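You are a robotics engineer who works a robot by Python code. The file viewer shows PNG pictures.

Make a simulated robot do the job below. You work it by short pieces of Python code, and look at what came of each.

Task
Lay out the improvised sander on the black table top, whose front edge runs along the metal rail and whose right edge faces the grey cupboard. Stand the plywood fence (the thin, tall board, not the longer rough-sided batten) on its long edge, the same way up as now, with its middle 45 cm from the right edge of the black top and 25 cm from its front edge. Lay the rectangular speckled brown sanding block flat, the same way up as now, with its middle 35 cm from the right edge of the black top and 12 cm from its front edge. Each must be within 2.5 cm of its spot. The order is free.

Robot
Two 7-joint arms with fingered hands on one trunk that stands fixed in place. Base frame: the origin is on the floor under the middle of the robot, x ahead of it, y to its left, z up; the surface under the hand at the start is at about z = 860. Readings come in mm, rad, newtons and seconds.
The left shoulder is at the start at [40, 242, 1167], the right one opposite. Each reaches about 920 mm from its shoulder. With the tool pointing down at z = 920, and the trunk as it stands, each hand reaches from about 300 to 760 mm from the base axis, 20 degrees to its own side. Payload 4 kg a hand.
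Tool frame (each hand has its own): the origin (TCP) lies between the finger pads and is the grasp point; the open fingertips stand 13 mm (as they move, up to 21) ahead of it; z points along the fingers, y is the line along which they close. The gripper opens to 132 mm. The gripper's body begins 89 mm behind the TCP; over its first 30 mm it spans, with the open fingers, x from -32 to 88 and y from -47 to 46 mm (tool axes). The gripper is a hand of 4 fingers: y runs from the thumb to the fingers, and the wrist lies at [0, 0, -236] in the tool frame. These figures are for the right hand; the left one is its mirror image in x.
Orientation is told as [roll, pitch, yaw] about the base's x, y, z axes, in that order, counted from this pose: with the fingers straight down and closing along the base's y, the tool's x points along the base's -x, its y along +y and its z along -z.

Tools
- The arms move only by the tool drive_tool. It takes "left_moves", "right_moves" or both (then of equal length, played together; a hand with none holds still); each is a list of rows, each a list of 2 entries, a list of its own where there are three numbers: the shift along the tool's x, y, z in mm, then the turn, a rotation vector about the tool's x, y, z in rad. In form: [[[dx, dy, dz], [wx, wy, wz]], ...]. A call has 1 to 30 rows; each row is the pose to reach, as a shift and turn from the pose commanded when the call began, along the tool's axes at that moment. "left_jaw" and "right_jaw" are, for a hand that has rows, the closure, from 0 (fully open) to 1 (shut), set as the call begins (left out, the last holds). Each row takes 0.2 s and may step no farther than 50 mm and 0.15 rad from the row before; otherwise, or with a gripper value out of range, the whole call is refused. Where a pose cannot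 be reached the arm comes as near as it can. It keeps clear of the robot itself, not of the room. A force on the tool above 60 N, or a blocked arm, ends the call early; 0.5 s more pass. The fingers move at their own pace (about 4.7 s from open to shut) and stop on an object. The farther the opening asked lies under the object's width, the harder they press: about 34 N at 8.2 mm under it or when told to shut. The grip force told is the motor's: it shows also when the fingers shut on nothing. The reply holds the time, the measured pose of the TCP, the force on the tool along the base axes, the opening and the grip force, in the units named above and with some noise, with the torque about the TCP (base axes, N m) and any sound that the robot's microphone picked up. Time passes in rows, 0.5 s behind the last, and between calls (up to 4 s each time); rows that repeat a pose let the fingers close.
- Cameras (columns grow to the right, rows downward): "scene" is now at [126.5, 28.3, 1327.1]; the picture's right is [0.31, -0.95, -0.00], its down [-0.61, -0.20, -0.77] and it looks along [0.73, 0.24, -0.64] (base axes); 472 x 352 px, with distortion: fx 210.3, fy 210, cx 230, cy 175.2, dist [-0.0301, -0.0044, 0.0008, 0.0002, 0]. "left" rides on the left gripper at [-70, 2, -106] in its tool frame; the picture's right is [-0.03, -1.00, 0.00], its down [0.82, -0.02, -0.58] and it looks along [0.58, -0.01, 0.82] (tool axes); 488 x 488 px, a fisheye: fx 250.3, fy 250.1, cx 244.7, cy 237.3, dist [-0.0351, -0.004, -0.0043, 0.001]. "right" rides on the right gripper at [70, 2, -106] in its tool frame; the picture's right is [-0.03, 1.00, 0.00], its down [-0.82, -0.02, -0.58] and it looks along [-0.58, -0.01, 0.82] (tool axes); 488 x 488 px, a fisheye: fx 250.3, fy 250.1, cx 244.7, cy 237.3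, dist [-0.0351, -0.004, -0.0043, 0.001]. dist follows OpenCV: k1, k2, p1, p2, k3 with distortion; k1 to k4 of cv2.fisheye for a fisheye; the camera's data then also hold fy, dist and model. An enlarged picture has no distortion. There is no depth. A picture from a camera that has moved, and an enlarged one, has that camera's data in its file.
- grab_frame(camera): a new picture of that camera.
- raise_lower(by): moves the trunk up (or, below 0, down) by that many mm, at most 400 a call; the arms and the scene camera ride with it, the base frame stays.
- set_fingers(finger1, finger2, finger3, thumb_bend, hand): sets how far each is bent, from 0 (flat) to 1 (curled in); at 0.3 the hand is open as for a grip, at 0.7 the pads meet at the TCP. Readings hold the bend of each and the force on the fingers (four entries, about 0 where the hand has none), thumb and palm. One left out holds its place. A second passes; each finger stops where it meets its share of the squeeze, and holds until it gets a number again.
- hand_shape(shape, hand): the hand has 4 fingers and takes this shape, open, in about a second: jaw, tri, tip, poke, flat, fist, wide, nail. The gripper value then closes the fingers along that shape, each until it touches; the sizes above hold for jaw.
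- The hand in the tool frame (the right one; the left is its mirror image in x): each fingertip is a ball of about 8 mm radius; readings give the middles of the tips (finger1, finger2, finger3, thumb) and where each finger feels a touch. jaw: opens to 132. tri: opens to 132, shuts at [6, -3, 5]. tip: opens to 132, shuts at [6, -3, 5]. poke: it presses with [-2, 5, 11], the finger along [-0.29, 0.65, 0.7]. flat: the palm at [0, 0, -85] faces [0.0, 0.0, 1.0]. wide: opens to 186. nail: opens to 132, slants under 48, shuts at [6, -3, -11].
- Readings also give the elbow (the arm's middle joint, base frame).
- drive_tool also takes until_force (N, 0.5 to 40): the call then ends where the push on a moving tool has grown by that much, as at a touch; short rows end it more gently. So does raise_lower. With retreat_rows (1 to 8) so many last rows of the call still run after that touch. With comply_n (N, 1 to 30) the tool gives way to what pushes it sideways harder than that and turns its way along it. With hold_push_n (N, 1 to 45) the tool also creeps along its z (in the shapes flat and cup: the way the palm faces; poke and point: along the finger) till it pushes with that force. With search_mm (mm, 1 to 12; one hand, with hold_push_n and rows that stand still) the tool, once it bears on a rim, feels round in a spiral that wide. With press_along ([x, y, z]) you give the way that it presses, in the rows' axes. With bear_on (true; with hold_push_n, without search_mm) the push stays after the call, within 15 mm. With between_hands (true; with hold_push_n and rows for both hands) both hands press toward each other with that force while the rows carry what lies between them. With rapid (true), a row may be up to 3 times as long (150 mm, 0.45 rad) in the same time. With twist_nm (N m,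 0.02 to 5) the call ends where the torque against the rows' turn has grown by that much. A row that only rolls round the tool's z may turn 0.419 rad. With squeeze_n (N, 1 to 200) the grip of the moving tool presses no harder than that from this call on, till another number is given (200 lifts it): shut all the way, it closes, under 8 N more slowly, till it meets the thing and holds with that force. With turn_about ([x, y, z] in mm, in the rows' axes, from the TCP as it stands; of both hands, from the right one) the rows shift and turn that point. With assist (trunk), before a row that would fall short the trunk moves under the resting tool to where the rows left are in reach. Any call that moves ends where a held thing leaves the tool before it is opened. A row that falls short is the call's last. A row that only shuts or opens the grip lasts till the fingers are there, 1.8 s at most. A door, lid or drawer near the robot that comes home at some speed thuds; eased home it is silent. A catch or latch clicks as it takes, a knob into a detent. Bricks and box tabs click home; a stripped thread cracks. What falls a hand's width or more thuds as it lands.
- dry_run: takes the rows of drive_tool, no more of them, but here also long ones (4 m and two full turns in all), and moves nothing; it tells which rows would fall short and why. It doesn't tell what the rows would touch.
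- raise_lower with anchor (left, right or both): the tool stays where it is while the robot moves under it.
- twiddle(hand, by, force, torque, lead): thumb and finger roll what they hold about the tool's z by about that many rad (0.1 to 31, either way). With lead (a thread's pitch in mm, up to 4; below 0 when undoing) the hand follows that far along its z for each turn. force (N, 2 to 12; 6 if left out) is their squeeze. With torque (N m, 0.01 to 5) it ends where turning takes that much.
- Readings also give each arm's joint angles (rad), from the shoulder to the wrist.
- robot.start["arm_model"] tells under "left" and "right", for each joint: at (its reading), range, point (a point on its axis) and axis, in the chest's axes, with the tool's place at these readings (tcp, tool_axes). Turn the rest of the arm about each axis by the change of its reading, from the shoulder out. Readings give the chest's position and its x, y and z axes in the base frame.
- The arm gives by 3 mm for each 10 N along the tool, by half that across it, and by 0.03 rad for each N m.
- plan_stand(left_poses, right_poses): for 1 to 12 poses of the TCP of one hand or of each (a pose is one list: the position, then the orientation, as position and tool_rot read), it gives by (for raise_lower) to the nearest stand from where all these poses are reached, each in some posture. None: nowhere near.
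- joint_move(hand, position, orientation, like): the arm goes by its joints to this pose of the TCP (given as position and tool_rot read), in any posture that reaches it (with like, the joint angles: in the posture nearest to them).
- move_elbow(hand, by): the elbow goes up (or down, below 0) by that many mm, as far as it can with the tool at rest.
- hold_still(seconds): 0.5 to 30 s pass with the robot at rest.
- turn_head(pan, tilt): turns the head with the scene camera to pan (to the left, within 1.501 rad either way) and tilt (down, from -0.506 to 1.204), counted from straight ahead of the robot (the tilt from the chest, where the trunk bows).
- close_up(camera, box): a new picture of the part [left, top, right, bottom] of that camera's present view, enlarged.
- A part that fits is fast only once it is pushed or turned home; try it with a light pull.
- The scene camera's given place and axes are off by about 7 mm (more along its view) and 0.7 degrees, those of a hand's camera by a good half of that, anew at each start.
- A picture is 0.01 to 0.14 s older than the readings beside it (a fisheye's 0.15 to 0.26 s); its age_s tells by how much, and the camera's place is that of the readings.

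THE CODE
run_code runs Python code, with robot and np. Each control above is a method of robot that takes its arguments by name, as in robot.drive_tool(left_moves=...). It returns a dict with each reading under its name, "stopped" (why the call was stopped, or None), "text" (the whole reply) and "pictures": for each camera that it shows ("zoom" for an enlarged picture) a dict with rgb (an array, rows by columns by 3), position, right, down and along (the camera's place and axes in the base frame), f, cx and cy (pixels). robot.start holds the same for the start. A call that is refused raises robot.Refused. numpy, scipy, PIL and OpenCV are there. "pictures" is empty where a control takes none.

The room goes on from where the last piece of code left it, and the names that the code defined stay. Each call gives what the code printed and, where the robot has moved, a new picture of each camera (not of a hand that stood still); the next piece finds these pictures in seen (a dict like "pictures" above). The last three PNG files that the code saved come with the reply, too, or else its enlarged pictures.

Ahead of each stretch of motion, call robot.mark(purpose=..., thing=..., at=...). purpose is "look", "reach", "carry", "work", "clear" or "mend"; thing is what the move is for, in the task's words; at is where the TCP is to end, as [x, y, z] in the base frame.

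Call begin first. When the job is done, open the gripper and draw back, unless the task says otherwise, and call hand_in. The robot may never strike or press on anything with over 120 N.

Request:
begin()

```text
The code runs in /workdir/runs/start0.
clock: 0.0
left_position: [360.1, 469.2, 1061.1]
left_tool_rot: [0.0, 0.0, 0.001]
left_force: [0.1, -0.3, -0.4]
left_moment: [0.02, 0.0, 0.0]
left_grip_width: 132.0
left_grip_force: 0.1
left_shape: jaw
left_bend: [0.3, 0.3, 0.3, 0.3]
left_finger forces: [0.0, 0.0, 0.1, 0.1, 0.0, 0.0]
left_fingertips: [[-18.6, 73.5, 5.5], [17.9, 74.3, 4.8], [17.4, -74.1, 4.9], [-18.6, -74.0, 5.0]]
left_joint angles: [0.794, 1.473, -0.262, 2.028, -1.428, 2.012, -1.035]
left_elbow: [88.7, 594.2, 1154.5]
right_position: [530.5, 4.4, 1095.9]
right_tool_rot: [0.0, 0.0, 0.0]
right_force: [-0.5, 0.1, 0.4]
right_moment: [-0.01, -0.04, -0.01]
right_grip_width: 132.0
right_grip_force: 0.0
right_shape: jaw
right_bend: [0.3, 0.3, 0.3, 0.3]
right_finger forces: [0.1, 0.0, 0.0, 0.1, 0.0, 0.0]
right_fingertips: [[18.5, 74.4, 5.5], [-17.6, 73.2, 4.8], [-17.5, -74.3, 5.2], [18.0, -74.1, 4.9]]
right_joint angles: [1.695, 0.131, -1.134, 1.335, 1.51, -2.011, -0.37]
right_elbow: [395.2, -260.7, 1196.3]
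trunk travel left (down, up): [-394.0, 361.0]
chest position: [21.8, 0.8, 1167.2]
chest axes: [[0.9969, 0.0, -0.0792], [0.0, 1.0, -0.0001], [0.0792, 0.0001, 0.9969]]
head pan, tilt: [0.314, 0.696]
at 0 s; pictures: scene, right, left
```

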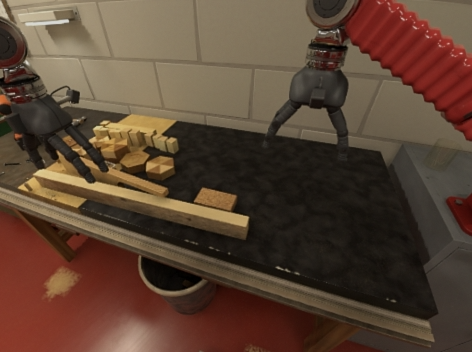

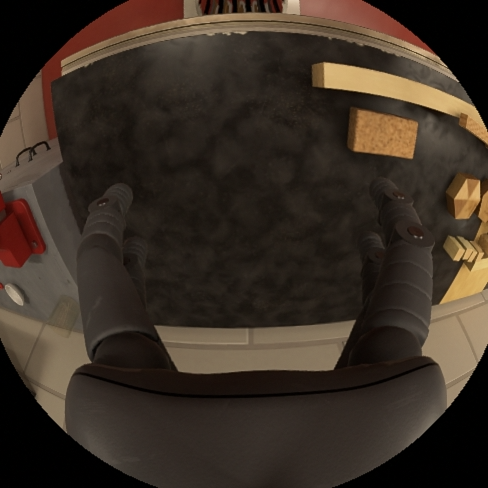

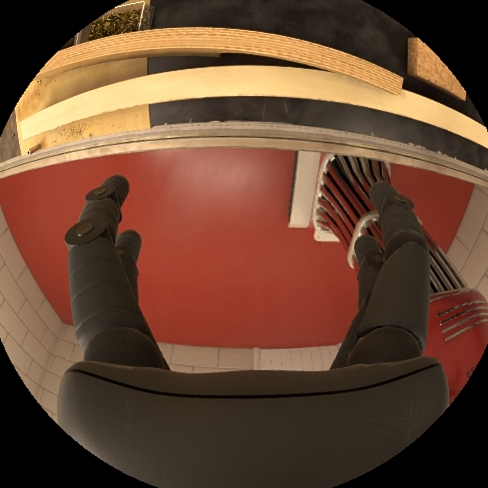

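```python
import cv2, os, json
from PIL import Image
S=robot.start
print([k for k in S.keys()])
for k,p in S['pictures'].items():
    print(k,{a:(b if a!='rgb' else b.shape) for a,b in p.items()})
print(S['arm_model'])
def up(p,name,s=2):
    Image.fromarray(p['rgb']).resize((p['rgb'].shape[1]*s,p['rgb'].shape[0]*s),Image.LANCZOS).save(name)
for k,p in S['pictures'].items(): up(p,k+'0.png',3 if k=='scene' else 2)
```

```text
['stopped', 'text', 'clock', 'left_position', 'left_tool_rot', 'left_force', 'left_moment', 'left_grip_width', 'left_grip_force', 'left_shape', 'left_bend', 'left_finger forces', 'left_fingertips', 'left_joint angles', 'left_elbow', 'right_position', 'right_tool_rot', 'right_force', 'right_moment', 'right_grip_width', 'right_grip_force', 'right_shape', 'right_bend', 'right_finger forces', 'right_fingertips', 'right_joint angles', 'right_elbow', 'trunk travel left (down, up)', 'chest position', 'chest axes', 'head pan, tilt', 'pictures', 'arm_model']
scene {'position': array([ 126.5,   28.3, 1327.1]), 'right': array([ 3.082e-01, -9.513e-01, -2.000e-04]), 'down': array([-0.6111, -0.1978, -0.7664]), 'along': array([ 0.7291,  0.2363, -0.6423]), 'f': 210.3, 'cx': 230.0, 'cy': 175.2, 'fy': 210.0, 'dist': array([-0.0301, -0.0044,  0.0008,  0.0002,  0.    ]), 'model': 'radial', 'age_s': 0.102, 'rgb': (352, 472, 3)}
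right {'position': array([ 459.8,    5.7, 1200.6]), 'right': array([ 0.0247,  0.9997, -0.0015]), 'down': array([ 0.8165, -0.0194,  0.577 ]), 'along': array([ 0.5767, -0.0155, -0.8168]), 'f': 250.3, 'cx': 244.7, 'cy': 237.3, 'fy': 250.1, 'dist': array([-0.0351, -0.004 , -0.0043,  0.001 ]), 'model': 'fisheye', 'age_s': 0.191, 'rgb': (488, 488, 3)}
left {'position': array([ 429.5,  473. , 1166. ]), 'right': array([ 0.0255, -0.9997, -0.001 ]), 'down': array([-0.8163, -0.0214,  0.5772]), 'along': array([-0.5771, -0.0139, -0.8166]), 'f': 250.3, 'cx': 244.7, 'cy': 237.3, 'fy': 250.1, 'dist': array([-0.0351, -0.004 , -0.0043,  0.001 ]), 'model': 'fisheye', 'age_s': 0.182, 'rgb': (488, 488, 3)}
{'left': {'at': [0.79465, 1.47358, -0.26162, 2.02825, -1.42785, 2.01202, -1.03428], 'range': [[-1.15192, 2.96706], [-0.40143, 2.56563], [-2.56563, 2.56563], [0.03491, 2.51327], [-2.86234, 2.86234], [-2.00713, 2.00713], [-3.00197, 3.00197]], 'point': [[18.9, 170.3, 1.5], [18.9, 242.3, 1.5], [26.3, 347.9, -5.7], [69.9, 593.5, -6.8], [161.0, 572.4, 49.2], [325.4, 469.8, 157.3], [329.8, 469.8, 102.5]], 'axis': [[0.0, -1.0, -0.0001], [0.6999, 0.0, 0.7142], [-0.0693, -0.9953, 0.0678], [0.5057, -0.0936, -0.8576], [-0.7409, 0.4622, -0.4873], [0.5095, 0.8595, 0.0405], [-0.0792, 0.0, 0.9969]], 'slides': [False, False, False, False, False, False, False], 'tcp': [344.1, 469.8, -78.3], 'tool_axes': [[-0.9969, 0.0, -0.0792], [0.0, 1.0, 0.0], [0.0792, 0.0, -0.9969]]}, 'right': {'at': [1.69524, 0.13055, -1.13534, 1.33465, 1.50919, -2.01062, -0.37053], 'range': [[-1.15192, 2.96706], [-0.40143, 2.56563], [-2.56563, 2.56563], [0.03491, 2.51327], [-2.86234, 2.86234], [-2.00713, 2.00713], [-3.00197, 3.00197]], 'point': [[18.9, -170.5, 1.4], [18.9, -242.5, 1.4], [123.3, -256.3, 14.6], [368.8, -260.8, 58.6], [428.4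, -183.0, 106.2], [493.3, 4.2, 206.2], [497.7, 4.2, 151.3]], 'axis': [[0.0, -1.0, -0.0001], [0.1249, 0.0001, -0.9922], [0.9837, -0.1301, 0.1238], [-0.1677, -0.4184, 0.8927], [0.2926, 0.8435, 0.4503], [0.9293, -0.3619, 0.074], [0.0793, -0.0001, -0.9968]], 'slides': [False, False, False, False, False, False, False], 'tcp': [512.1, 4.2, -29.4], 'tool_axes': [[-0.9968, -0.0002, -0.0793], [-0.0002, 1.0, -0.0001], [0.0793, -0.0001, -0.9968]]}}
at 0 s; pictures: scene0.png, right0.png, left0.png
```

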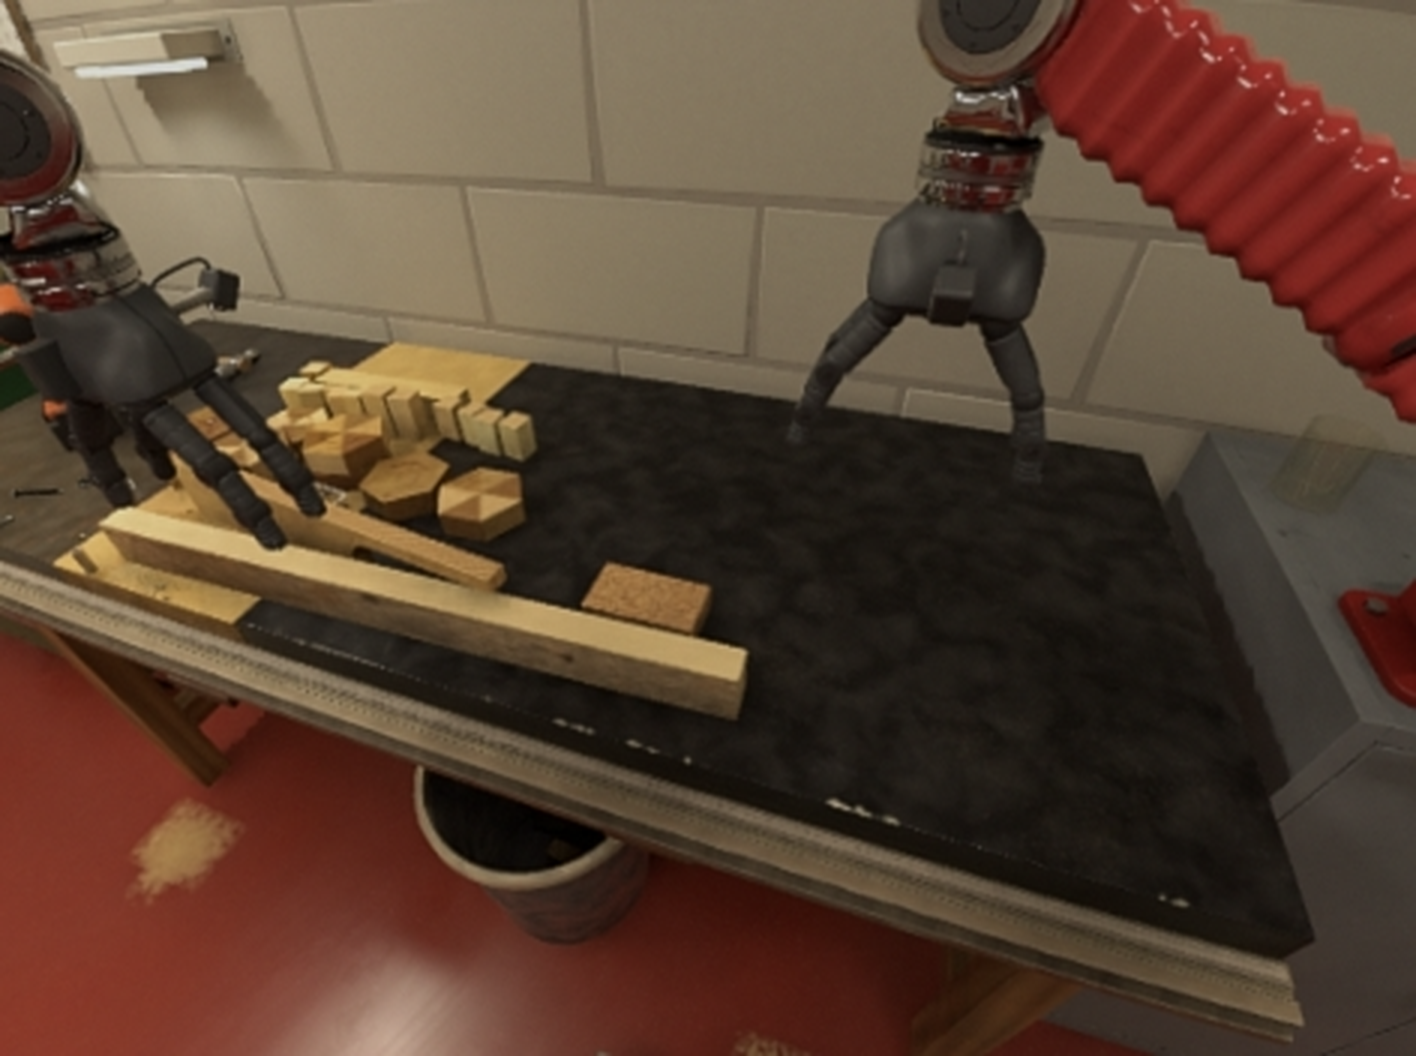

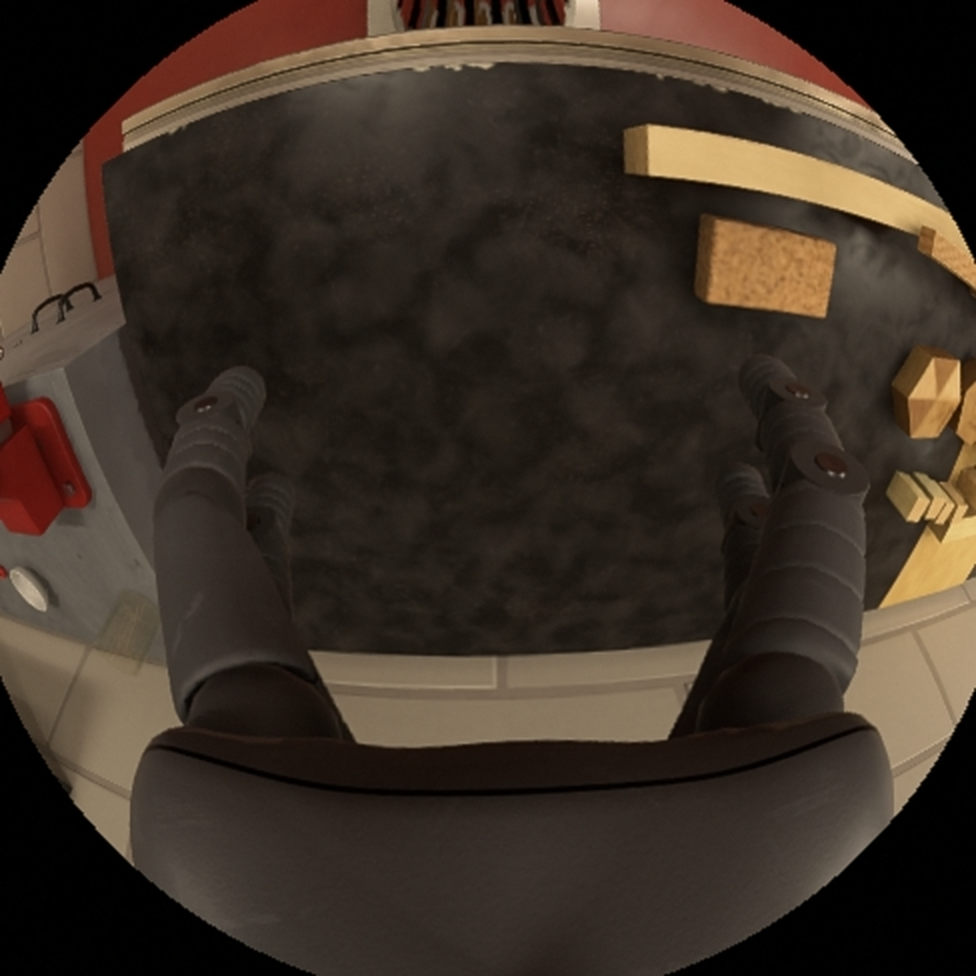

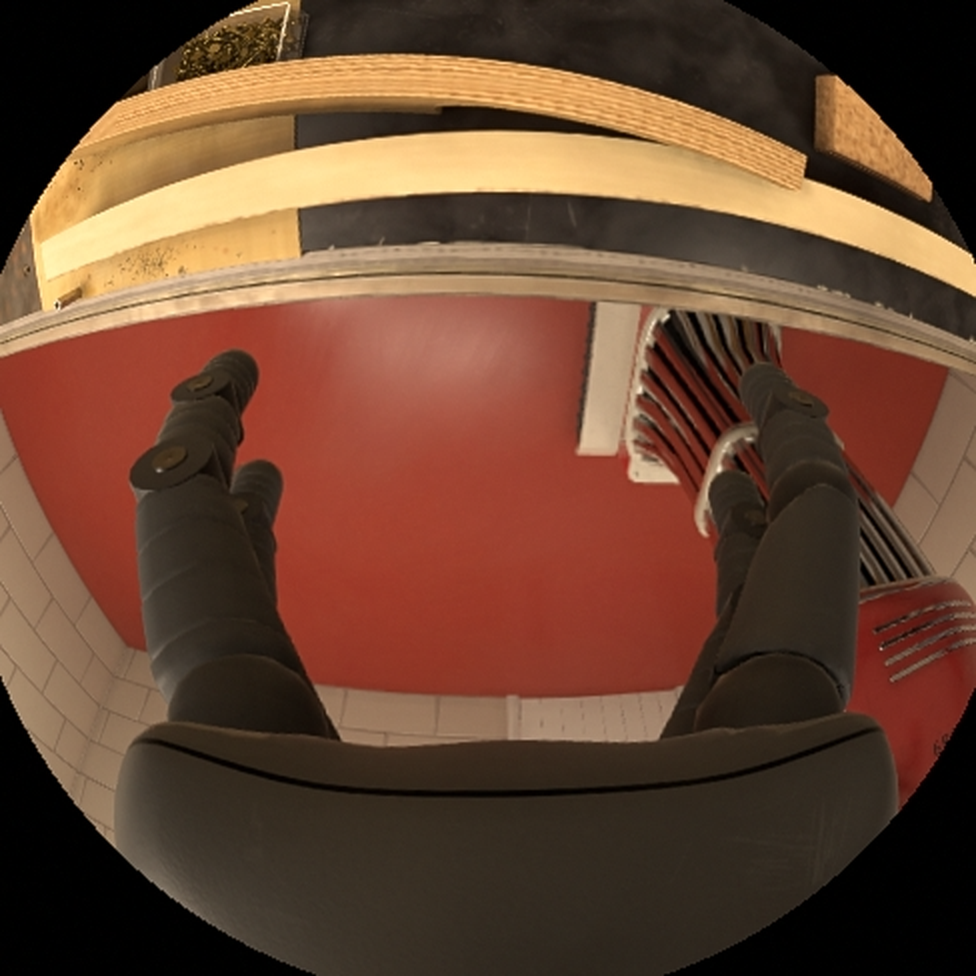

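```python
Z={}
def cu(cam,box,name):
    r=robot.close_up(camera=cam,box=box)
    p=r['pictures']['zoom']; Z[name]=p
    print(name,p['rgb'].shape,{a:b for a,b in p.items() if a!='rgb'})
    s=2 if p['rgb'].shape[1]<700 else 1
    up(p,name+'.png',s)
    return p
cu('scene',[10,110,130,210],'z1')
cu('scene',[90,130,190,210],'z2')
cu('scene',[170,170,270,250],'z3')
```

```text
z1 (351, 472, 3) {'position': array([ 126.5,   28.3, 1327.1]), 'right': array([ 3.082e-01, -9.513e-01, -2.000e-04]), 'down': array([-0.6111, -0.1978, -0.7664]), 'along': array([ 0.7291,  0.2363, -0.6423]), 'f': 702.1, 'cx': 790.1, 'cy': 229.7, 'age_s': 0.102}
z2 (351, 472, 3) {'position': array([ 126.5,   28.3, 1327.1]), 'right': array([ 3.082e-01, -9.513e-01, -2.000e-04]), 'down': array([-0.6111, -0.1978, -0.7664]), 'along': array([ 0.7291,  0.2363, -0.6423]), 'f': 905.0, 'cx': 628.6, 'cy': 198.7, 'age_s': 0.102}
z3 (351, 472, 3) {'position': array([ 126.5,   28.3, 1327.1]), 'right': array([ 3.082e-01, -9.513e-01, -2.000e-04]), 'down': array([-0.6111, -0.1978, -0.7664]), 'along': array([ 0.7291,  0.2363, -0.6423]), 'f': 916.5, 'cx': 280.0, 'cy': 22.5, 'age_s': 0.102}
at 0 s; pictures: z1.png, z2.png, z3.png
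```

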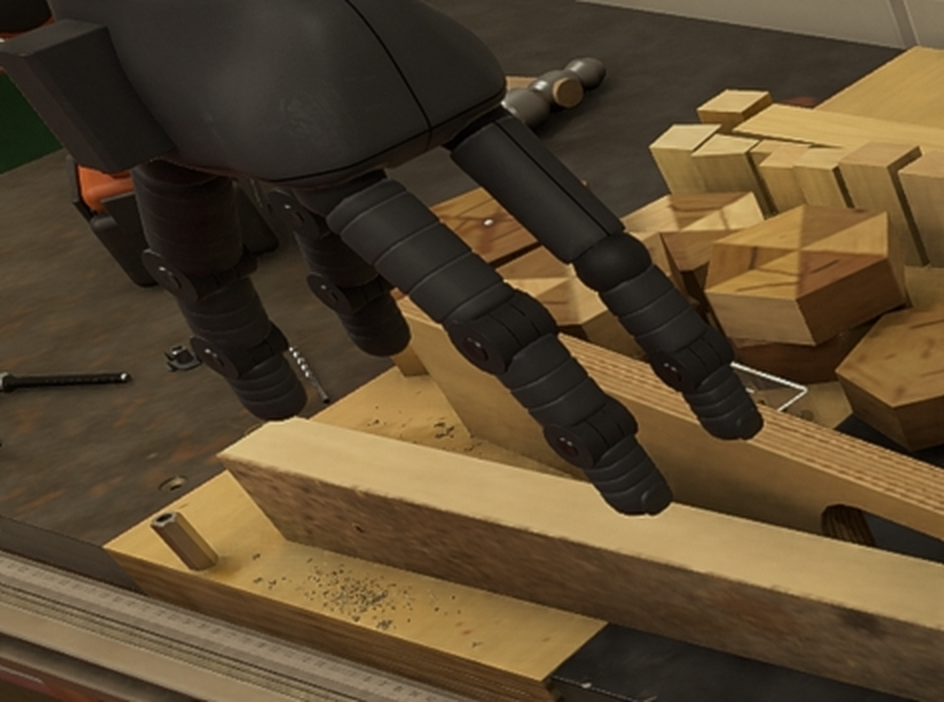

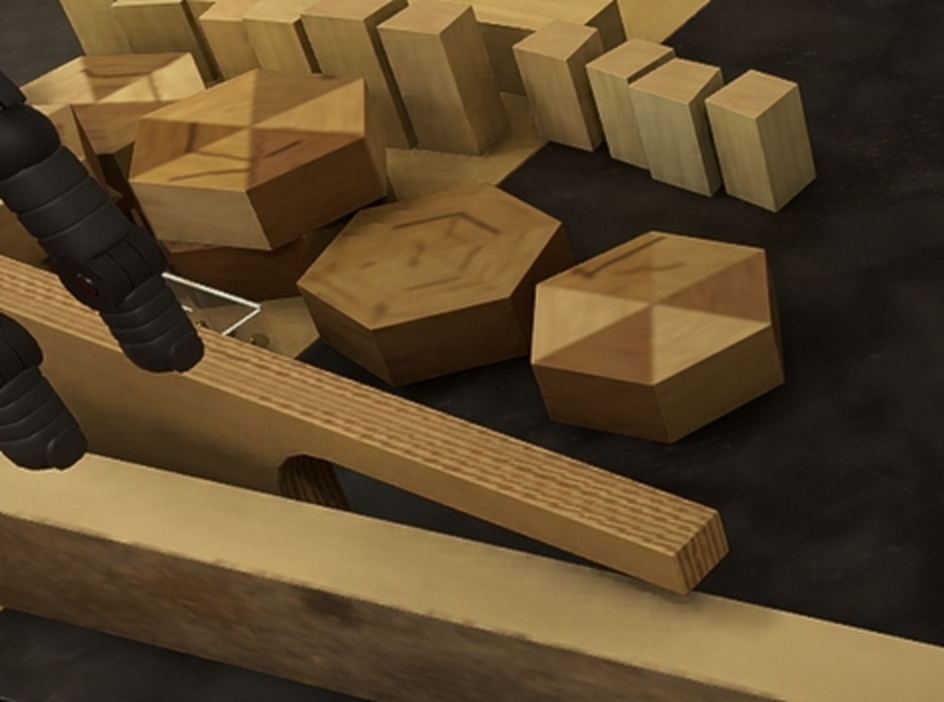

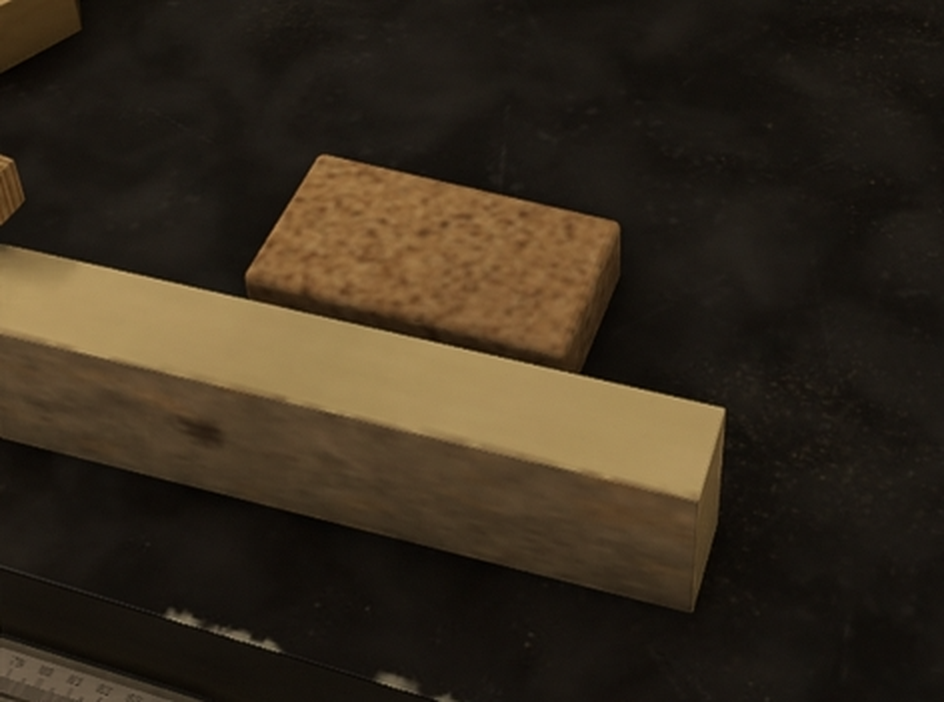

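```python
cu('left',[0,0,170,160],'l1')
cu('left',[130,0,310,140],'l2')
cu('left',[300,0,480,170],'l3')
```

```text
l1 (488, 488, 3) {'position': array([ 429.5,  473. , 1166. ]), 'right': array([ 0.0255, -0.9997, -0.001 ]), 'down': array([-0.8163, -0.0214,  0.5772]), 'along': array([-0.5771, -0.0139, -0.8166]), 'f': 267.5, 'cx': 573.6, 'cy': 573.6, 'age_s': 0.182}
l2 (488, 488, 3) {'position': array([ 429.5,  473. , 1166. ]), 'right': array([ 0.0255, -0.9997, -0.001 ]), 'down': array([-0.8163, -0.0214,  0.5772]), 'along': array([-0.5771, -0.0139, -0.8166]), 'f': 341.8, 'cx': 320.2, 'cy': 629.4, 'age_s': 0.182}
l3 (488, 488, 3) {'position': array([ 429.5,  473. , 1166. ]), 'right': array([ 0.0255, -0.9997, -0.001 ]), 'down': array([-0.8163, -0.0214,  0.5772]), 'along': array([-0.5771, -0.0139, -0.8166]), 'f': 255.1, 'cx': -59.2, 'cy': 546.8, 'age_s': 0.182}
at 0 s; pictures: l1.png, l2.png, l3.png
```

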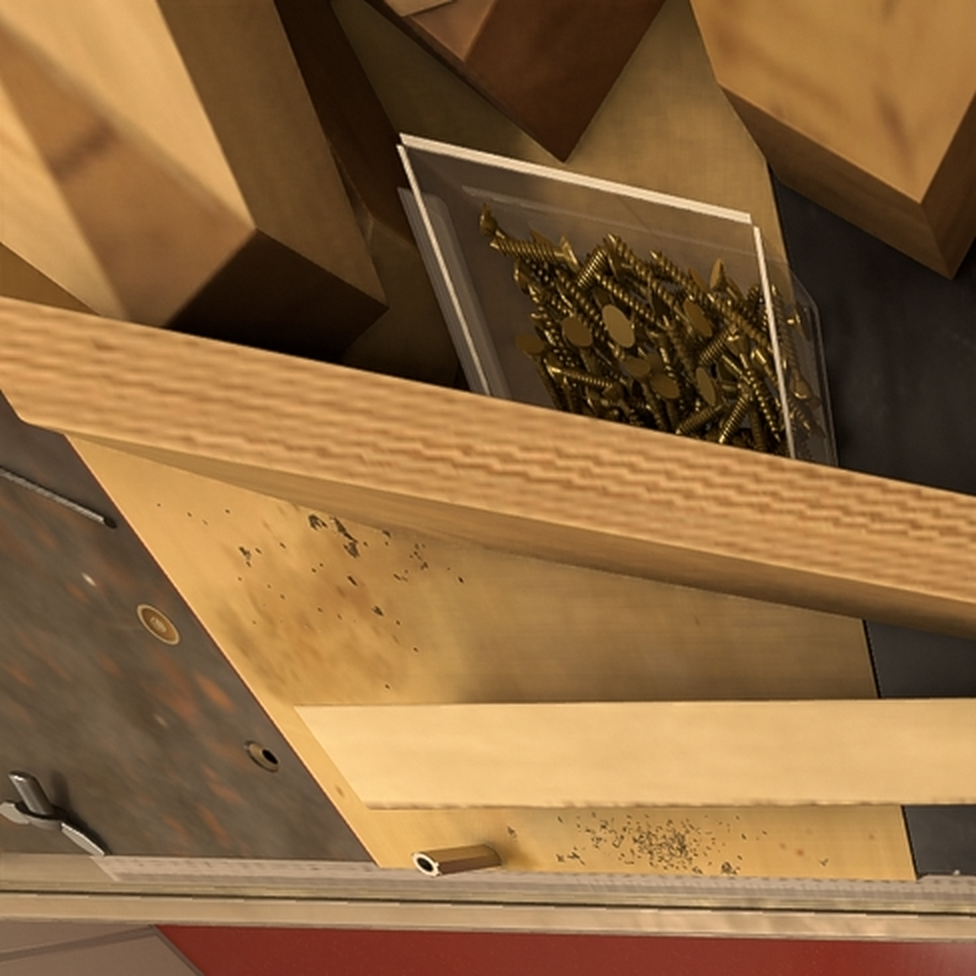

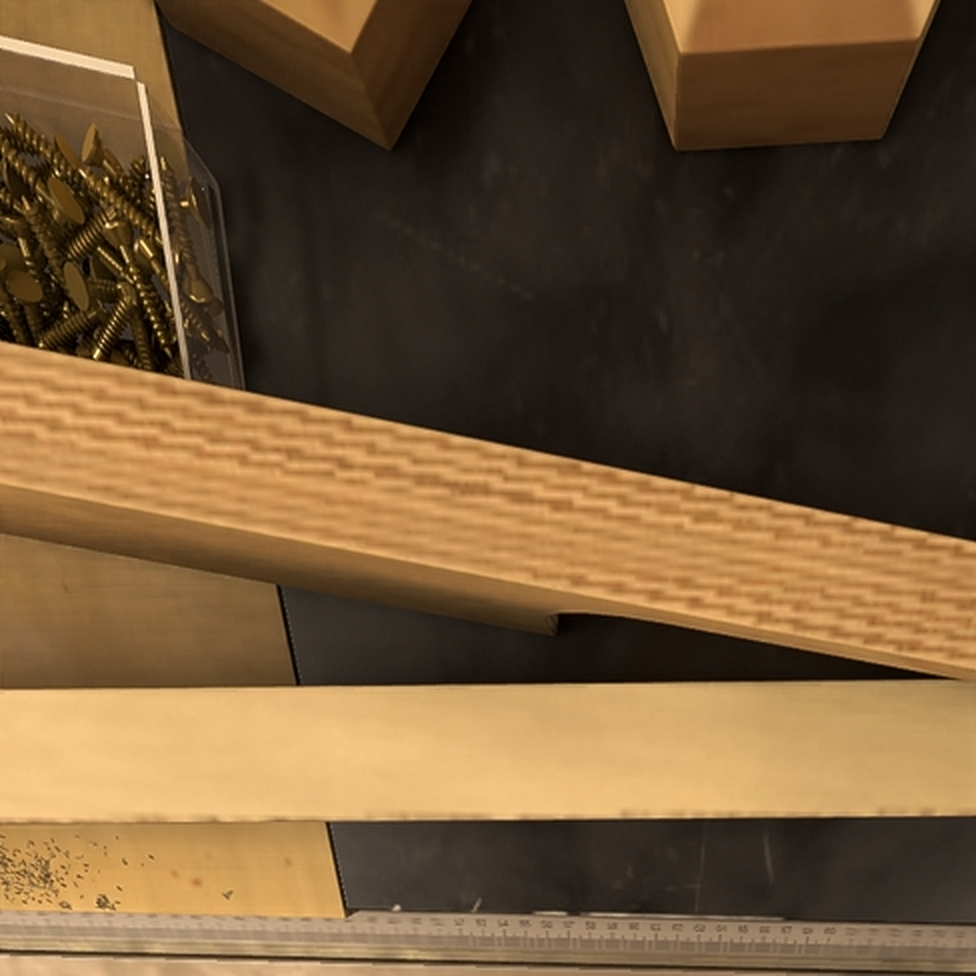

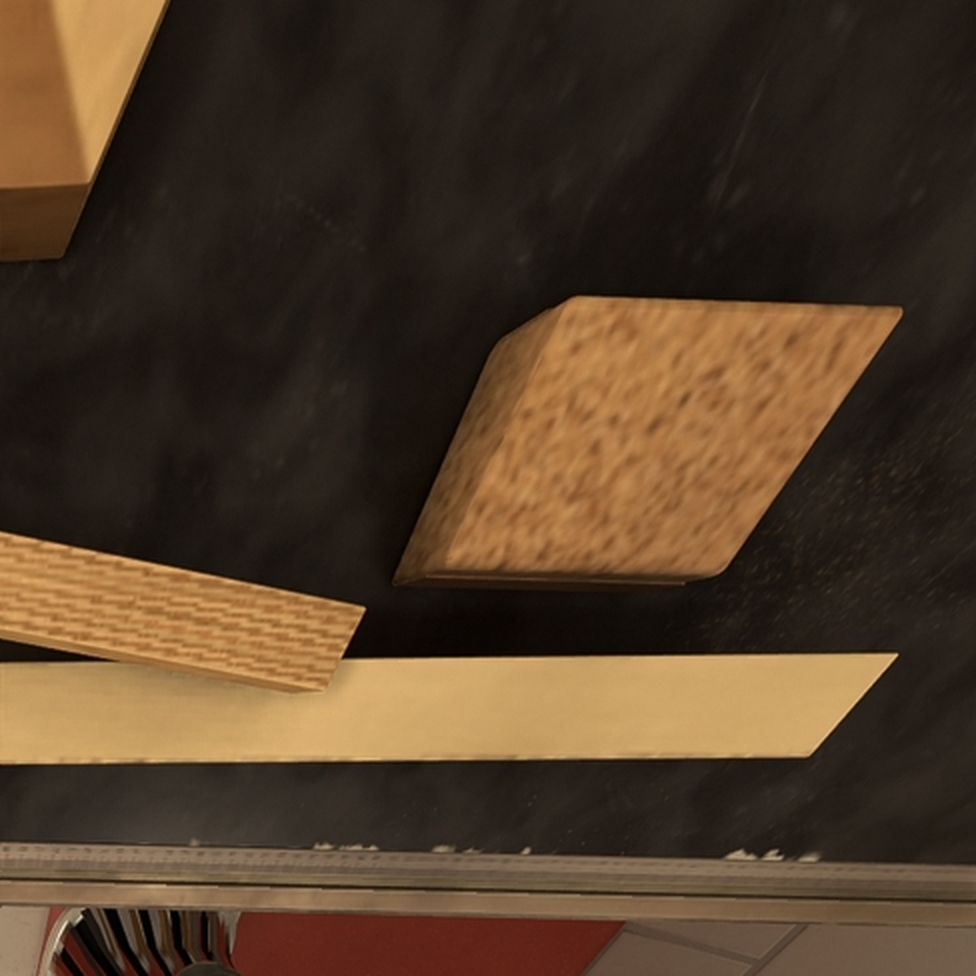

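```python
cu('left',[0,20,100,120],'l4')
cu('scene',[380,250,472,352],'z4')
cu('scene',[340,120,440,220],'z5')
```

```text
l4 (488, 488, 3) {'position': array([ 429.5,  473. , 1166. ]), 'right': array([ 0.0255, -0.9997, -0.001 ]), 'down': array([-0.8163, -0.0214,  0.5772]), 'along': array([-0.5771, -0.0139, -0.8166]), 'f': 316.1, 'cx': 677.6, 'cy': 677.6, 'age_s': 0.182}
z4 (351, 472, 3) {'position': array([ 126.5,   28.3, 1327.1]), 'right': array([ 3.082e-01, -9.513e-01, -2.000e-04]), 'down': array([-0.6111, -0.1978, -0.7664]), 'along': array([ 0.7291,  0.2363, -0.6423]), 'f': 613.8, 'cx': -329.3, 'cy': -223.2, 'age_s': 0.102}
z5 (351, 472, 3) {'position': array([ 126.5,   28.3, 1327.1]), 'right': array([ 3.082e-01, -9.513e-01, -2.000e-04]), 'down': array([-0.6111, -0.1978, -0.7664]), 'along': array([ 0.7291,  0.2363, -0.6423]), 'f': 707.1, 'cx': -318.7, 'cy': 194.5, 'age_s': 0.102}
at 0 s; pictures: l4.png, z4.png, z5.png
```

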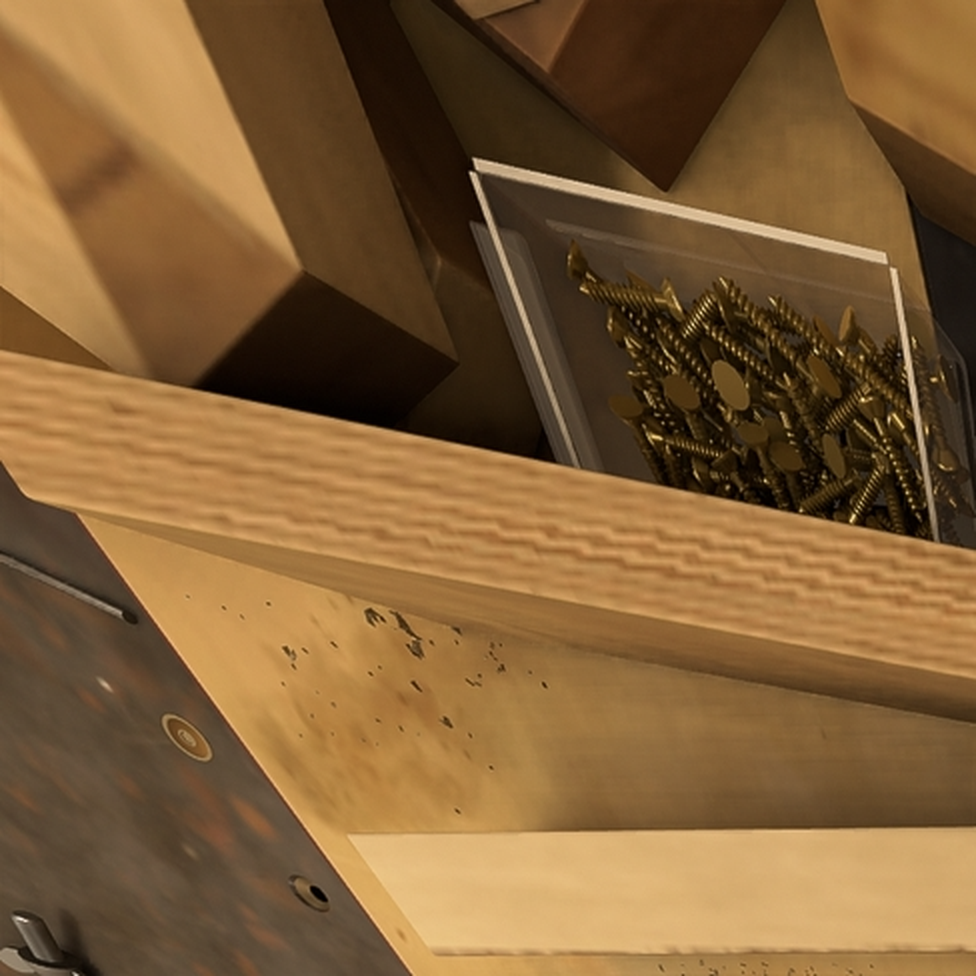

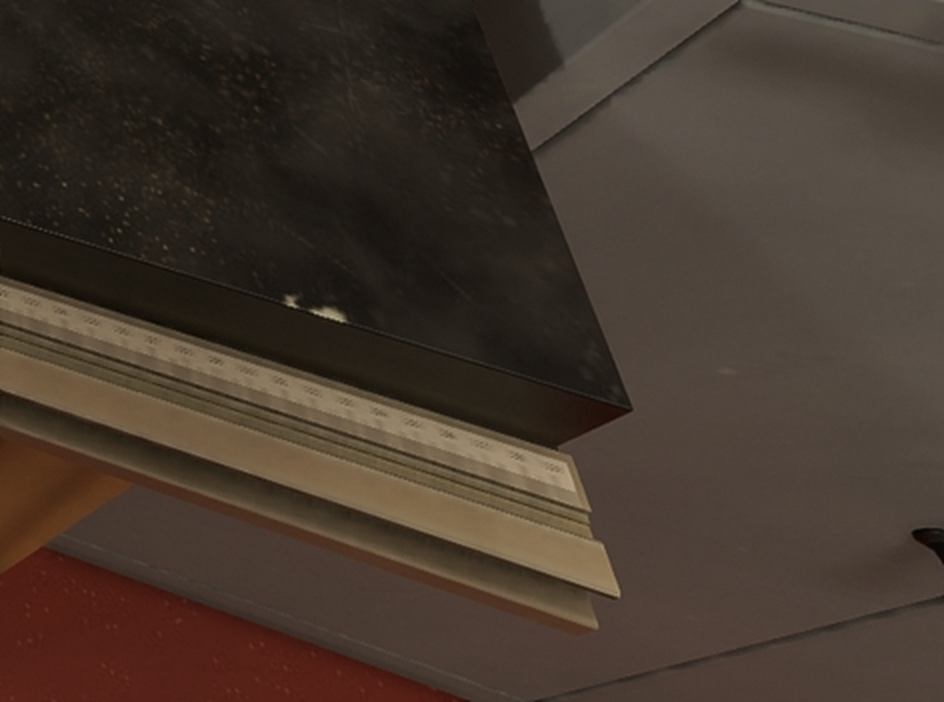

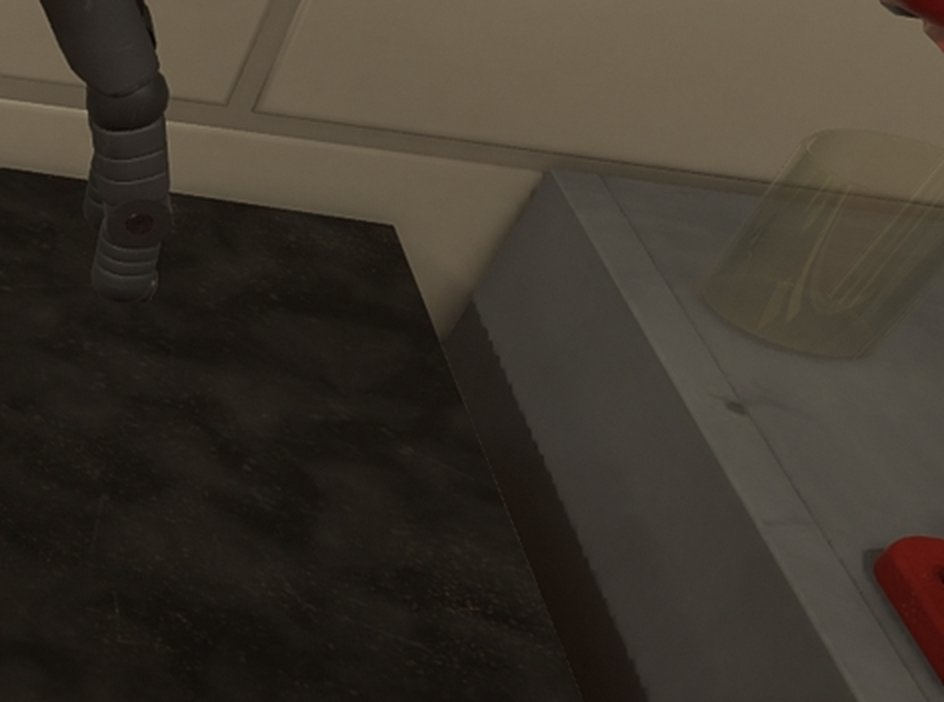

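```python
cu('right',[30,30,150,150],'r1')
cu('right',[300,40,430,170],'r2')
cu('right',[410,80,488,200],'r3')
```

```text
r1 (488, 488, 3) {'position': array([ 459.8,    5.7, 1200.6]), 'right': array([ 0.0247,  0.9997, -0.0015]), 'down': array([ 0.8165, -0.0194,  0.577 ]), 'along': array([ 0.5767, -0.0155, -0.8168]), 'f': 277.9, 'cx': 595.7, 'cy': 595.7, 'age_s': 0.191}
r2 (488, 488, 3) {'position': array([ 459.8,    5.7, 1200.6]), 'right': array([ 0.0247,  0.9997, -0.0015]), 'down': array([ 0.8165, -0.0194,  0.577 ]), 'along': array([ 0.5767, -0.0155, -0.8168]), 'f': 255.1, 'cx': -59.2, 'cy': 546.8, 'age_s': 0.191}
r3 (488, 488, 3) {'position': array([ 459.8,    5.7, 1200.6]), 'right': array([ 0.0247,  0.9997, -0.0015]), 'down': array([ 0.8165, -0.0194,  0.577 ]), 'along': array([ 0.5767, -0.0155, -0.8168]), 'f': 248.6, 'cx': -45.3, 'cy': 532.9, 'age_s': 0.191}
at 0 s; pictures: r1.png, r2.png, r3.png
```

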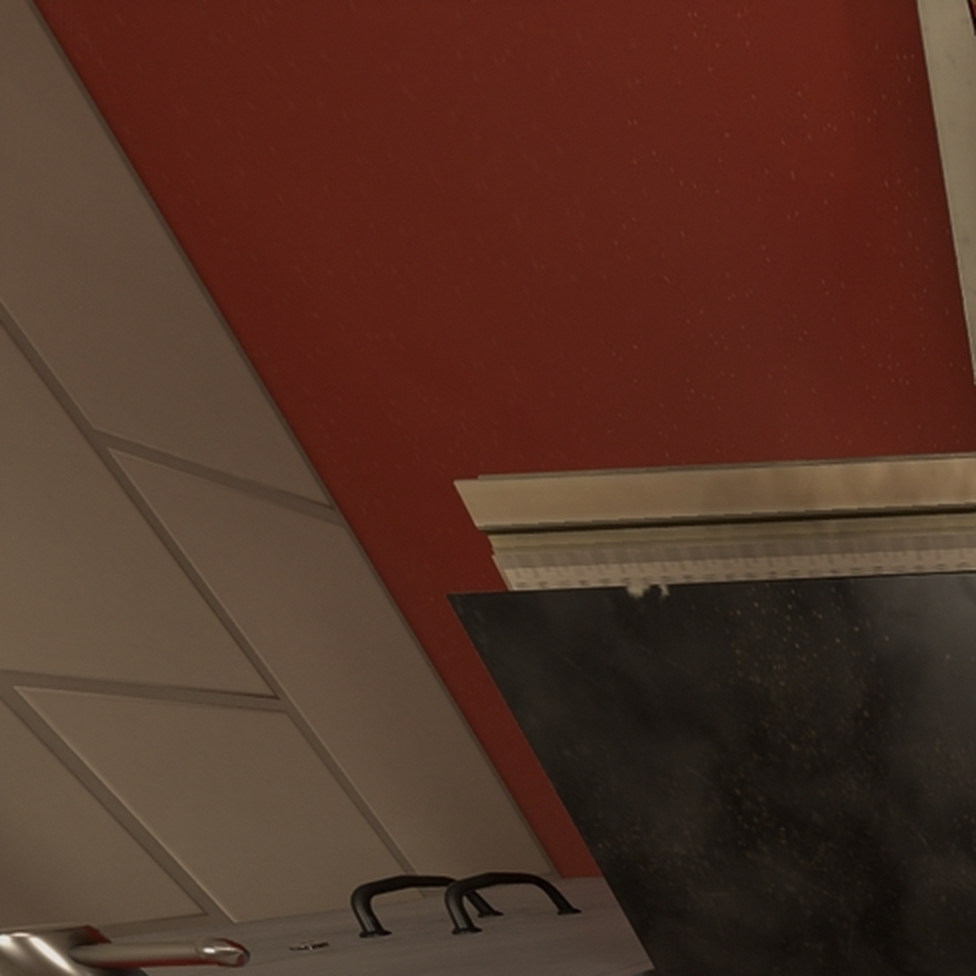

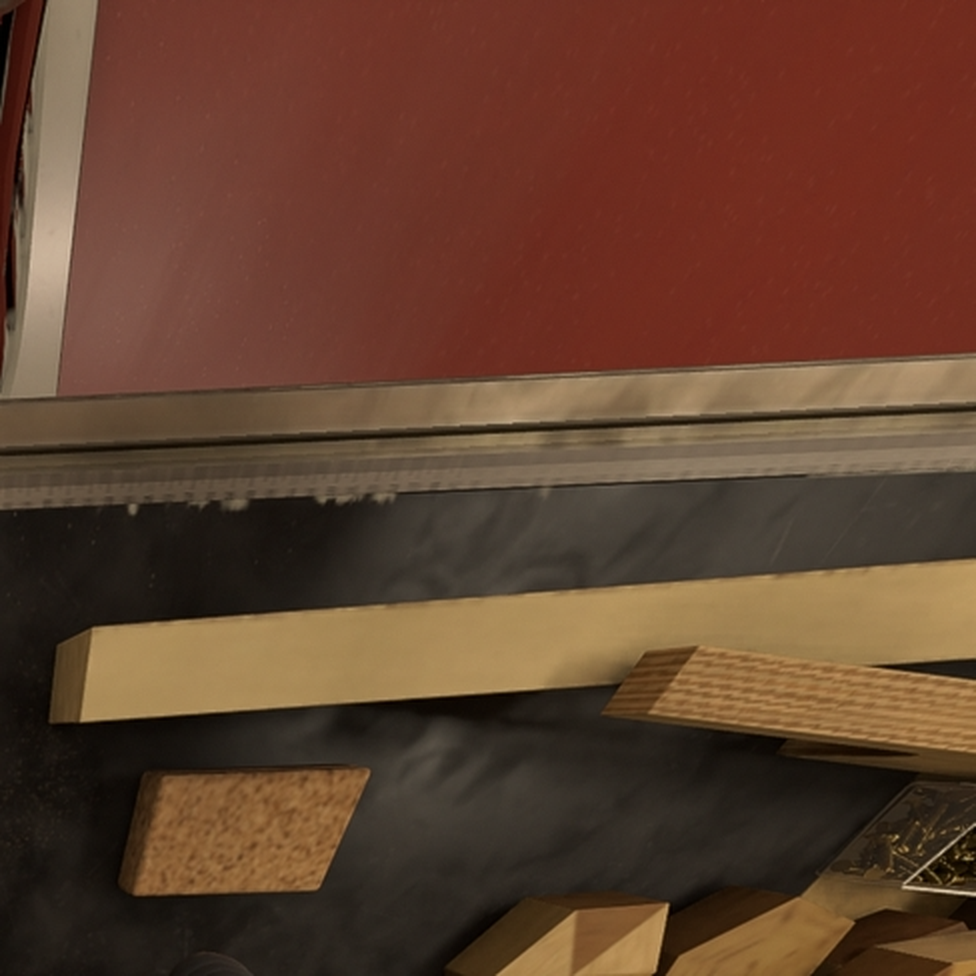

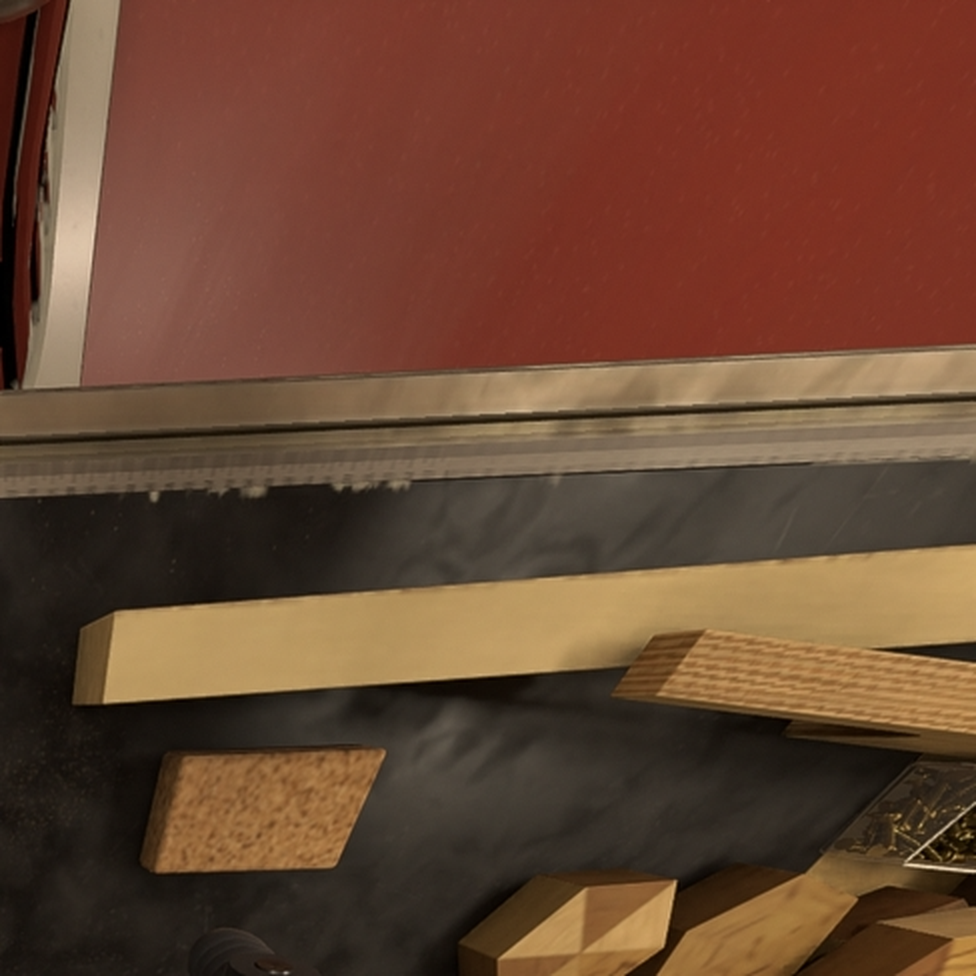

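```python
np.set_printoptions(precision=1,suppress=True)
def ray(p,u,v,s=2):
    if isinstance(p,str): p=Z[p]
    u=(u+.5)/s-.5; v=(v+.5)/s-.5
    if 'dist' in p and p.get('model'):
        K=np.array([[p['f'],0,p['cx']],[0,p['fy'],p['cy']],[0,0,1.]])
        pt=np.array([[[u,v]]],float)
        x,y=(cv2.fisheye.undistortPoints(pt,K,np.array(p['dist'])) if p['model']=='fisheye' else cv2.undistortPoints(pt,K,np.array(p['dist'])))[0,0]
    else:
        x=(u-p['cx'])/p['f']; y=(v-p['cy'])/p['f']
    d=p['right']*x+p['down']*y+p['along']
    return np.array(p['position']),d/np.linalg.norm(d)
def onz(p,u,v,z,s=2):
    o,d=ray(p,u,v,s); return o+d*(z-o[2])/d[2]
def tri(*obs):
    A=np.zeros((3,3));b=np.zeros(3);R=[]
    for ob in obs:
        o,d=ray(*ob);M=np.eye(3)-np.outer(d,d);A+=M;b+=M@o;R.append((o,M))
    X=np.linalg.solve(A,b)
    return X,np.array([np.linalg.norm(M@(X-o)) for o,M in R])
OBS={
'corner':[('z4',633,409),('r1',447,594)],
'batten top back':[('z3',725,408),('r2',80,723),('l3',897,653)],
'batten top front':[('z3',697,500),('r2',92,627),('l3',810,756)],
'fence tip top back':[('z2',718,511),('r2',648,715),('l3',366,607)],
'fence tip top front':[('z2',676,555),('r2',698,646),('l3',324,690)],
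'fence tip low back':[('z2',730,551),('r2',601,714)],
'block BL':[('z3',321,154),('r2',319,890),('l3',573,295)],
'block BR':[('z3',619,222),('r2',132,895),('l3',903,308)],
'block FL':[('z3',246,276),('r2',370,768),('l3',444,572)],
'block FR':[('z3',571,361),('r2',158,772),('l3',724,572)],
'black FL':[('z1',552,676),('l2',346,916)],
'mark':[('z4',290,300),('r1',663,592)],
'batten L front':[('z1',219,455),('l1',368,807)],
'batten L back':[('z1',281,414),('l1',295,706)],
}
for k,o in OBS.items(): print(k,*tri(*o))
for z in (860,):
    print('front edge');
    for ob in [('z4',633,409),('z4',0,217),('z3',0,568),('z1',552,676),('r1',447,594),('r1',975,573),('r2',0,511),('r2',800,478),('l2',346,916),('l3',975,864)]: print(ob,onz(*ob,z))
    print('right edge')
    for ob in [('z4',474,0),('z5',394,225),('z5',581,700),('r1',655,970)]: print(ob,onz(*ob,z))
```

```text
corner [ 378.  -329.6  849.5] [6.7 6.7]
batten top back [460.6  91.2 912.6] [4.6 4.9 3.5]
batten top front [427.9  90.  912.8] [4.2 4.5 3.7]
fence tip top back [464.1 316.4 939.5] [2.5 3.5 2.9]
fence tip top front [443.1 318.4 939.1] [2.2 3.6 2.9]
fence tip low back [460.  310.9 927.7] [1.7 1.7]
block BL [544.8 256.  887.2] [4.1 4.9 3.9]
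block BR [545.4 147.7 886.2] [4.3 5.2 4. ]
block FL [483.8 254.9 886.8] [3.1 3.9 2.8]
block FR [484.4 145.1 885.5] [4.4 6.  5. ]
black FL [380.5 592.6 853.6] [1.8 1.8]
mark [ 380.1 -230.8  851.3] [5.7 5.7]
batten L front [409.4 788.5 908.8] [0.9 0.9]
batten L back [440.9 790.4 908.9] [0.4 0.4]
front edge
('z4', 633, 409) [ 375.8 -329.9  860. ]
('z4', 0, 217) [ 376.1 -140.   860. ]
('z3', 0, 568) [376.5 283.8 860. ]
('z1', 552, 676) [378.  583.1 860. ]
('r1', 447, 594) [ 380.4 -310.9  860. ]
('r1', 975, 573) [379.9 -84.  860. ]
('r2', 0, 511) [378.9  60.5 860. ]
('r2', 800, 478) [377.8 411.5 860. ]
('l2', 346, 916) [380.2 591.4 860. ]
('l3', 975, 864) [ 385.7 -135.5  860. ]
right edge
('z4', 474, 0) [ 527.9 -333.3  860. ]
('z5', 394, 225) [ 991.7 -338.2  860. ]
('z5', 581, 700) [ 622.2 -332.6  860. ]
('r1', 655, 970) [ 533.7 -311.4  860. ]
at 0 s; pictures: none, as the robot has not moved
```

```python
for ob,z in [(('l1',20,420),939),(('l4',24,497),939),(('l1',300,505),860),(('l2',556,636),860),(('l2',279,586),860),(('l2',0,342),939),(('l2',0,483),939),(('l2',975,542),939),(('l3',366,607),939),(('l3',324,690),939),(('z1',398,303),939),(('z1',470,435),860)]:
    print(ob,onz(*ob,z))
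cu('scene',[40,130,100,180],'z6')
cu('scene',[255,110,355,170],'z7')
cu('left',[0,50,70,110],'l5')
```

```text
('l1', 20, 420) [497.5 774.2 939. ]
('l4', 24, 497) [497.4 774.2 939. ]
('l1', 300, 505) [503.2 796.7 860. ]
('l2', 556, 636) [466.9 502.6 860. ]
('l2', 279, 586) [476.7 591.6 860. ]
('l2', 0, 342) [500.1 608.9 939. ]
('l2', 0, 483) [479.8 619.2 939. ]
('l2', 975, 542) [476.1 396.4 939. ]
('l3', 366, 607) [467.1 316.8 939. ]
('l3', 324, 690) [445.8 319.3 939. ]
('z1', 398, 303) [501.6 767.3 939. ]
('z1', 470, 435) [495.2 765.7 860. ]
z6 (351, 472, 3) {'position': array([ 126.5,   28.3, 1327.1]), 'right': array([ 0.3, -1. , -0. ]), 'down': array([-0.6, -0.2, -0.8]), 'along': array([ 0.7,  0.2, -0.6]), 'f': 1425.6, 'cx': 1348.0, 'cy': 318.0, 'age_s': 0.102}
z7 (351, 472, 3) {'position': array([ 126.5,   28.3, 1327.1]), 'right': array([ 0.3, -1. , -0. ]), 'down': array([-0.6, -0.2, -0.8]), 'along': array([ 0.7,  0.2, -0.6]), 'f': 973.9, 'cx': -116.0, 'cy': 341.1, 'age_s': 0.102}
l5 (488, 488, 3) {'position': array([ 429.5,  473. , 1166. ]), 'right': array([ 0., -1., -0.]), 'down': array([-0.8, -0. ,  0.6]), 'along': array([-0.6, -0. , -0.8]), 'f': 345.4, 'cx': 740.5, 'cy': 740.5, 'age_s': 0.182}
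at 0 s; pictures: z6.png, z7.png, l5.png
```

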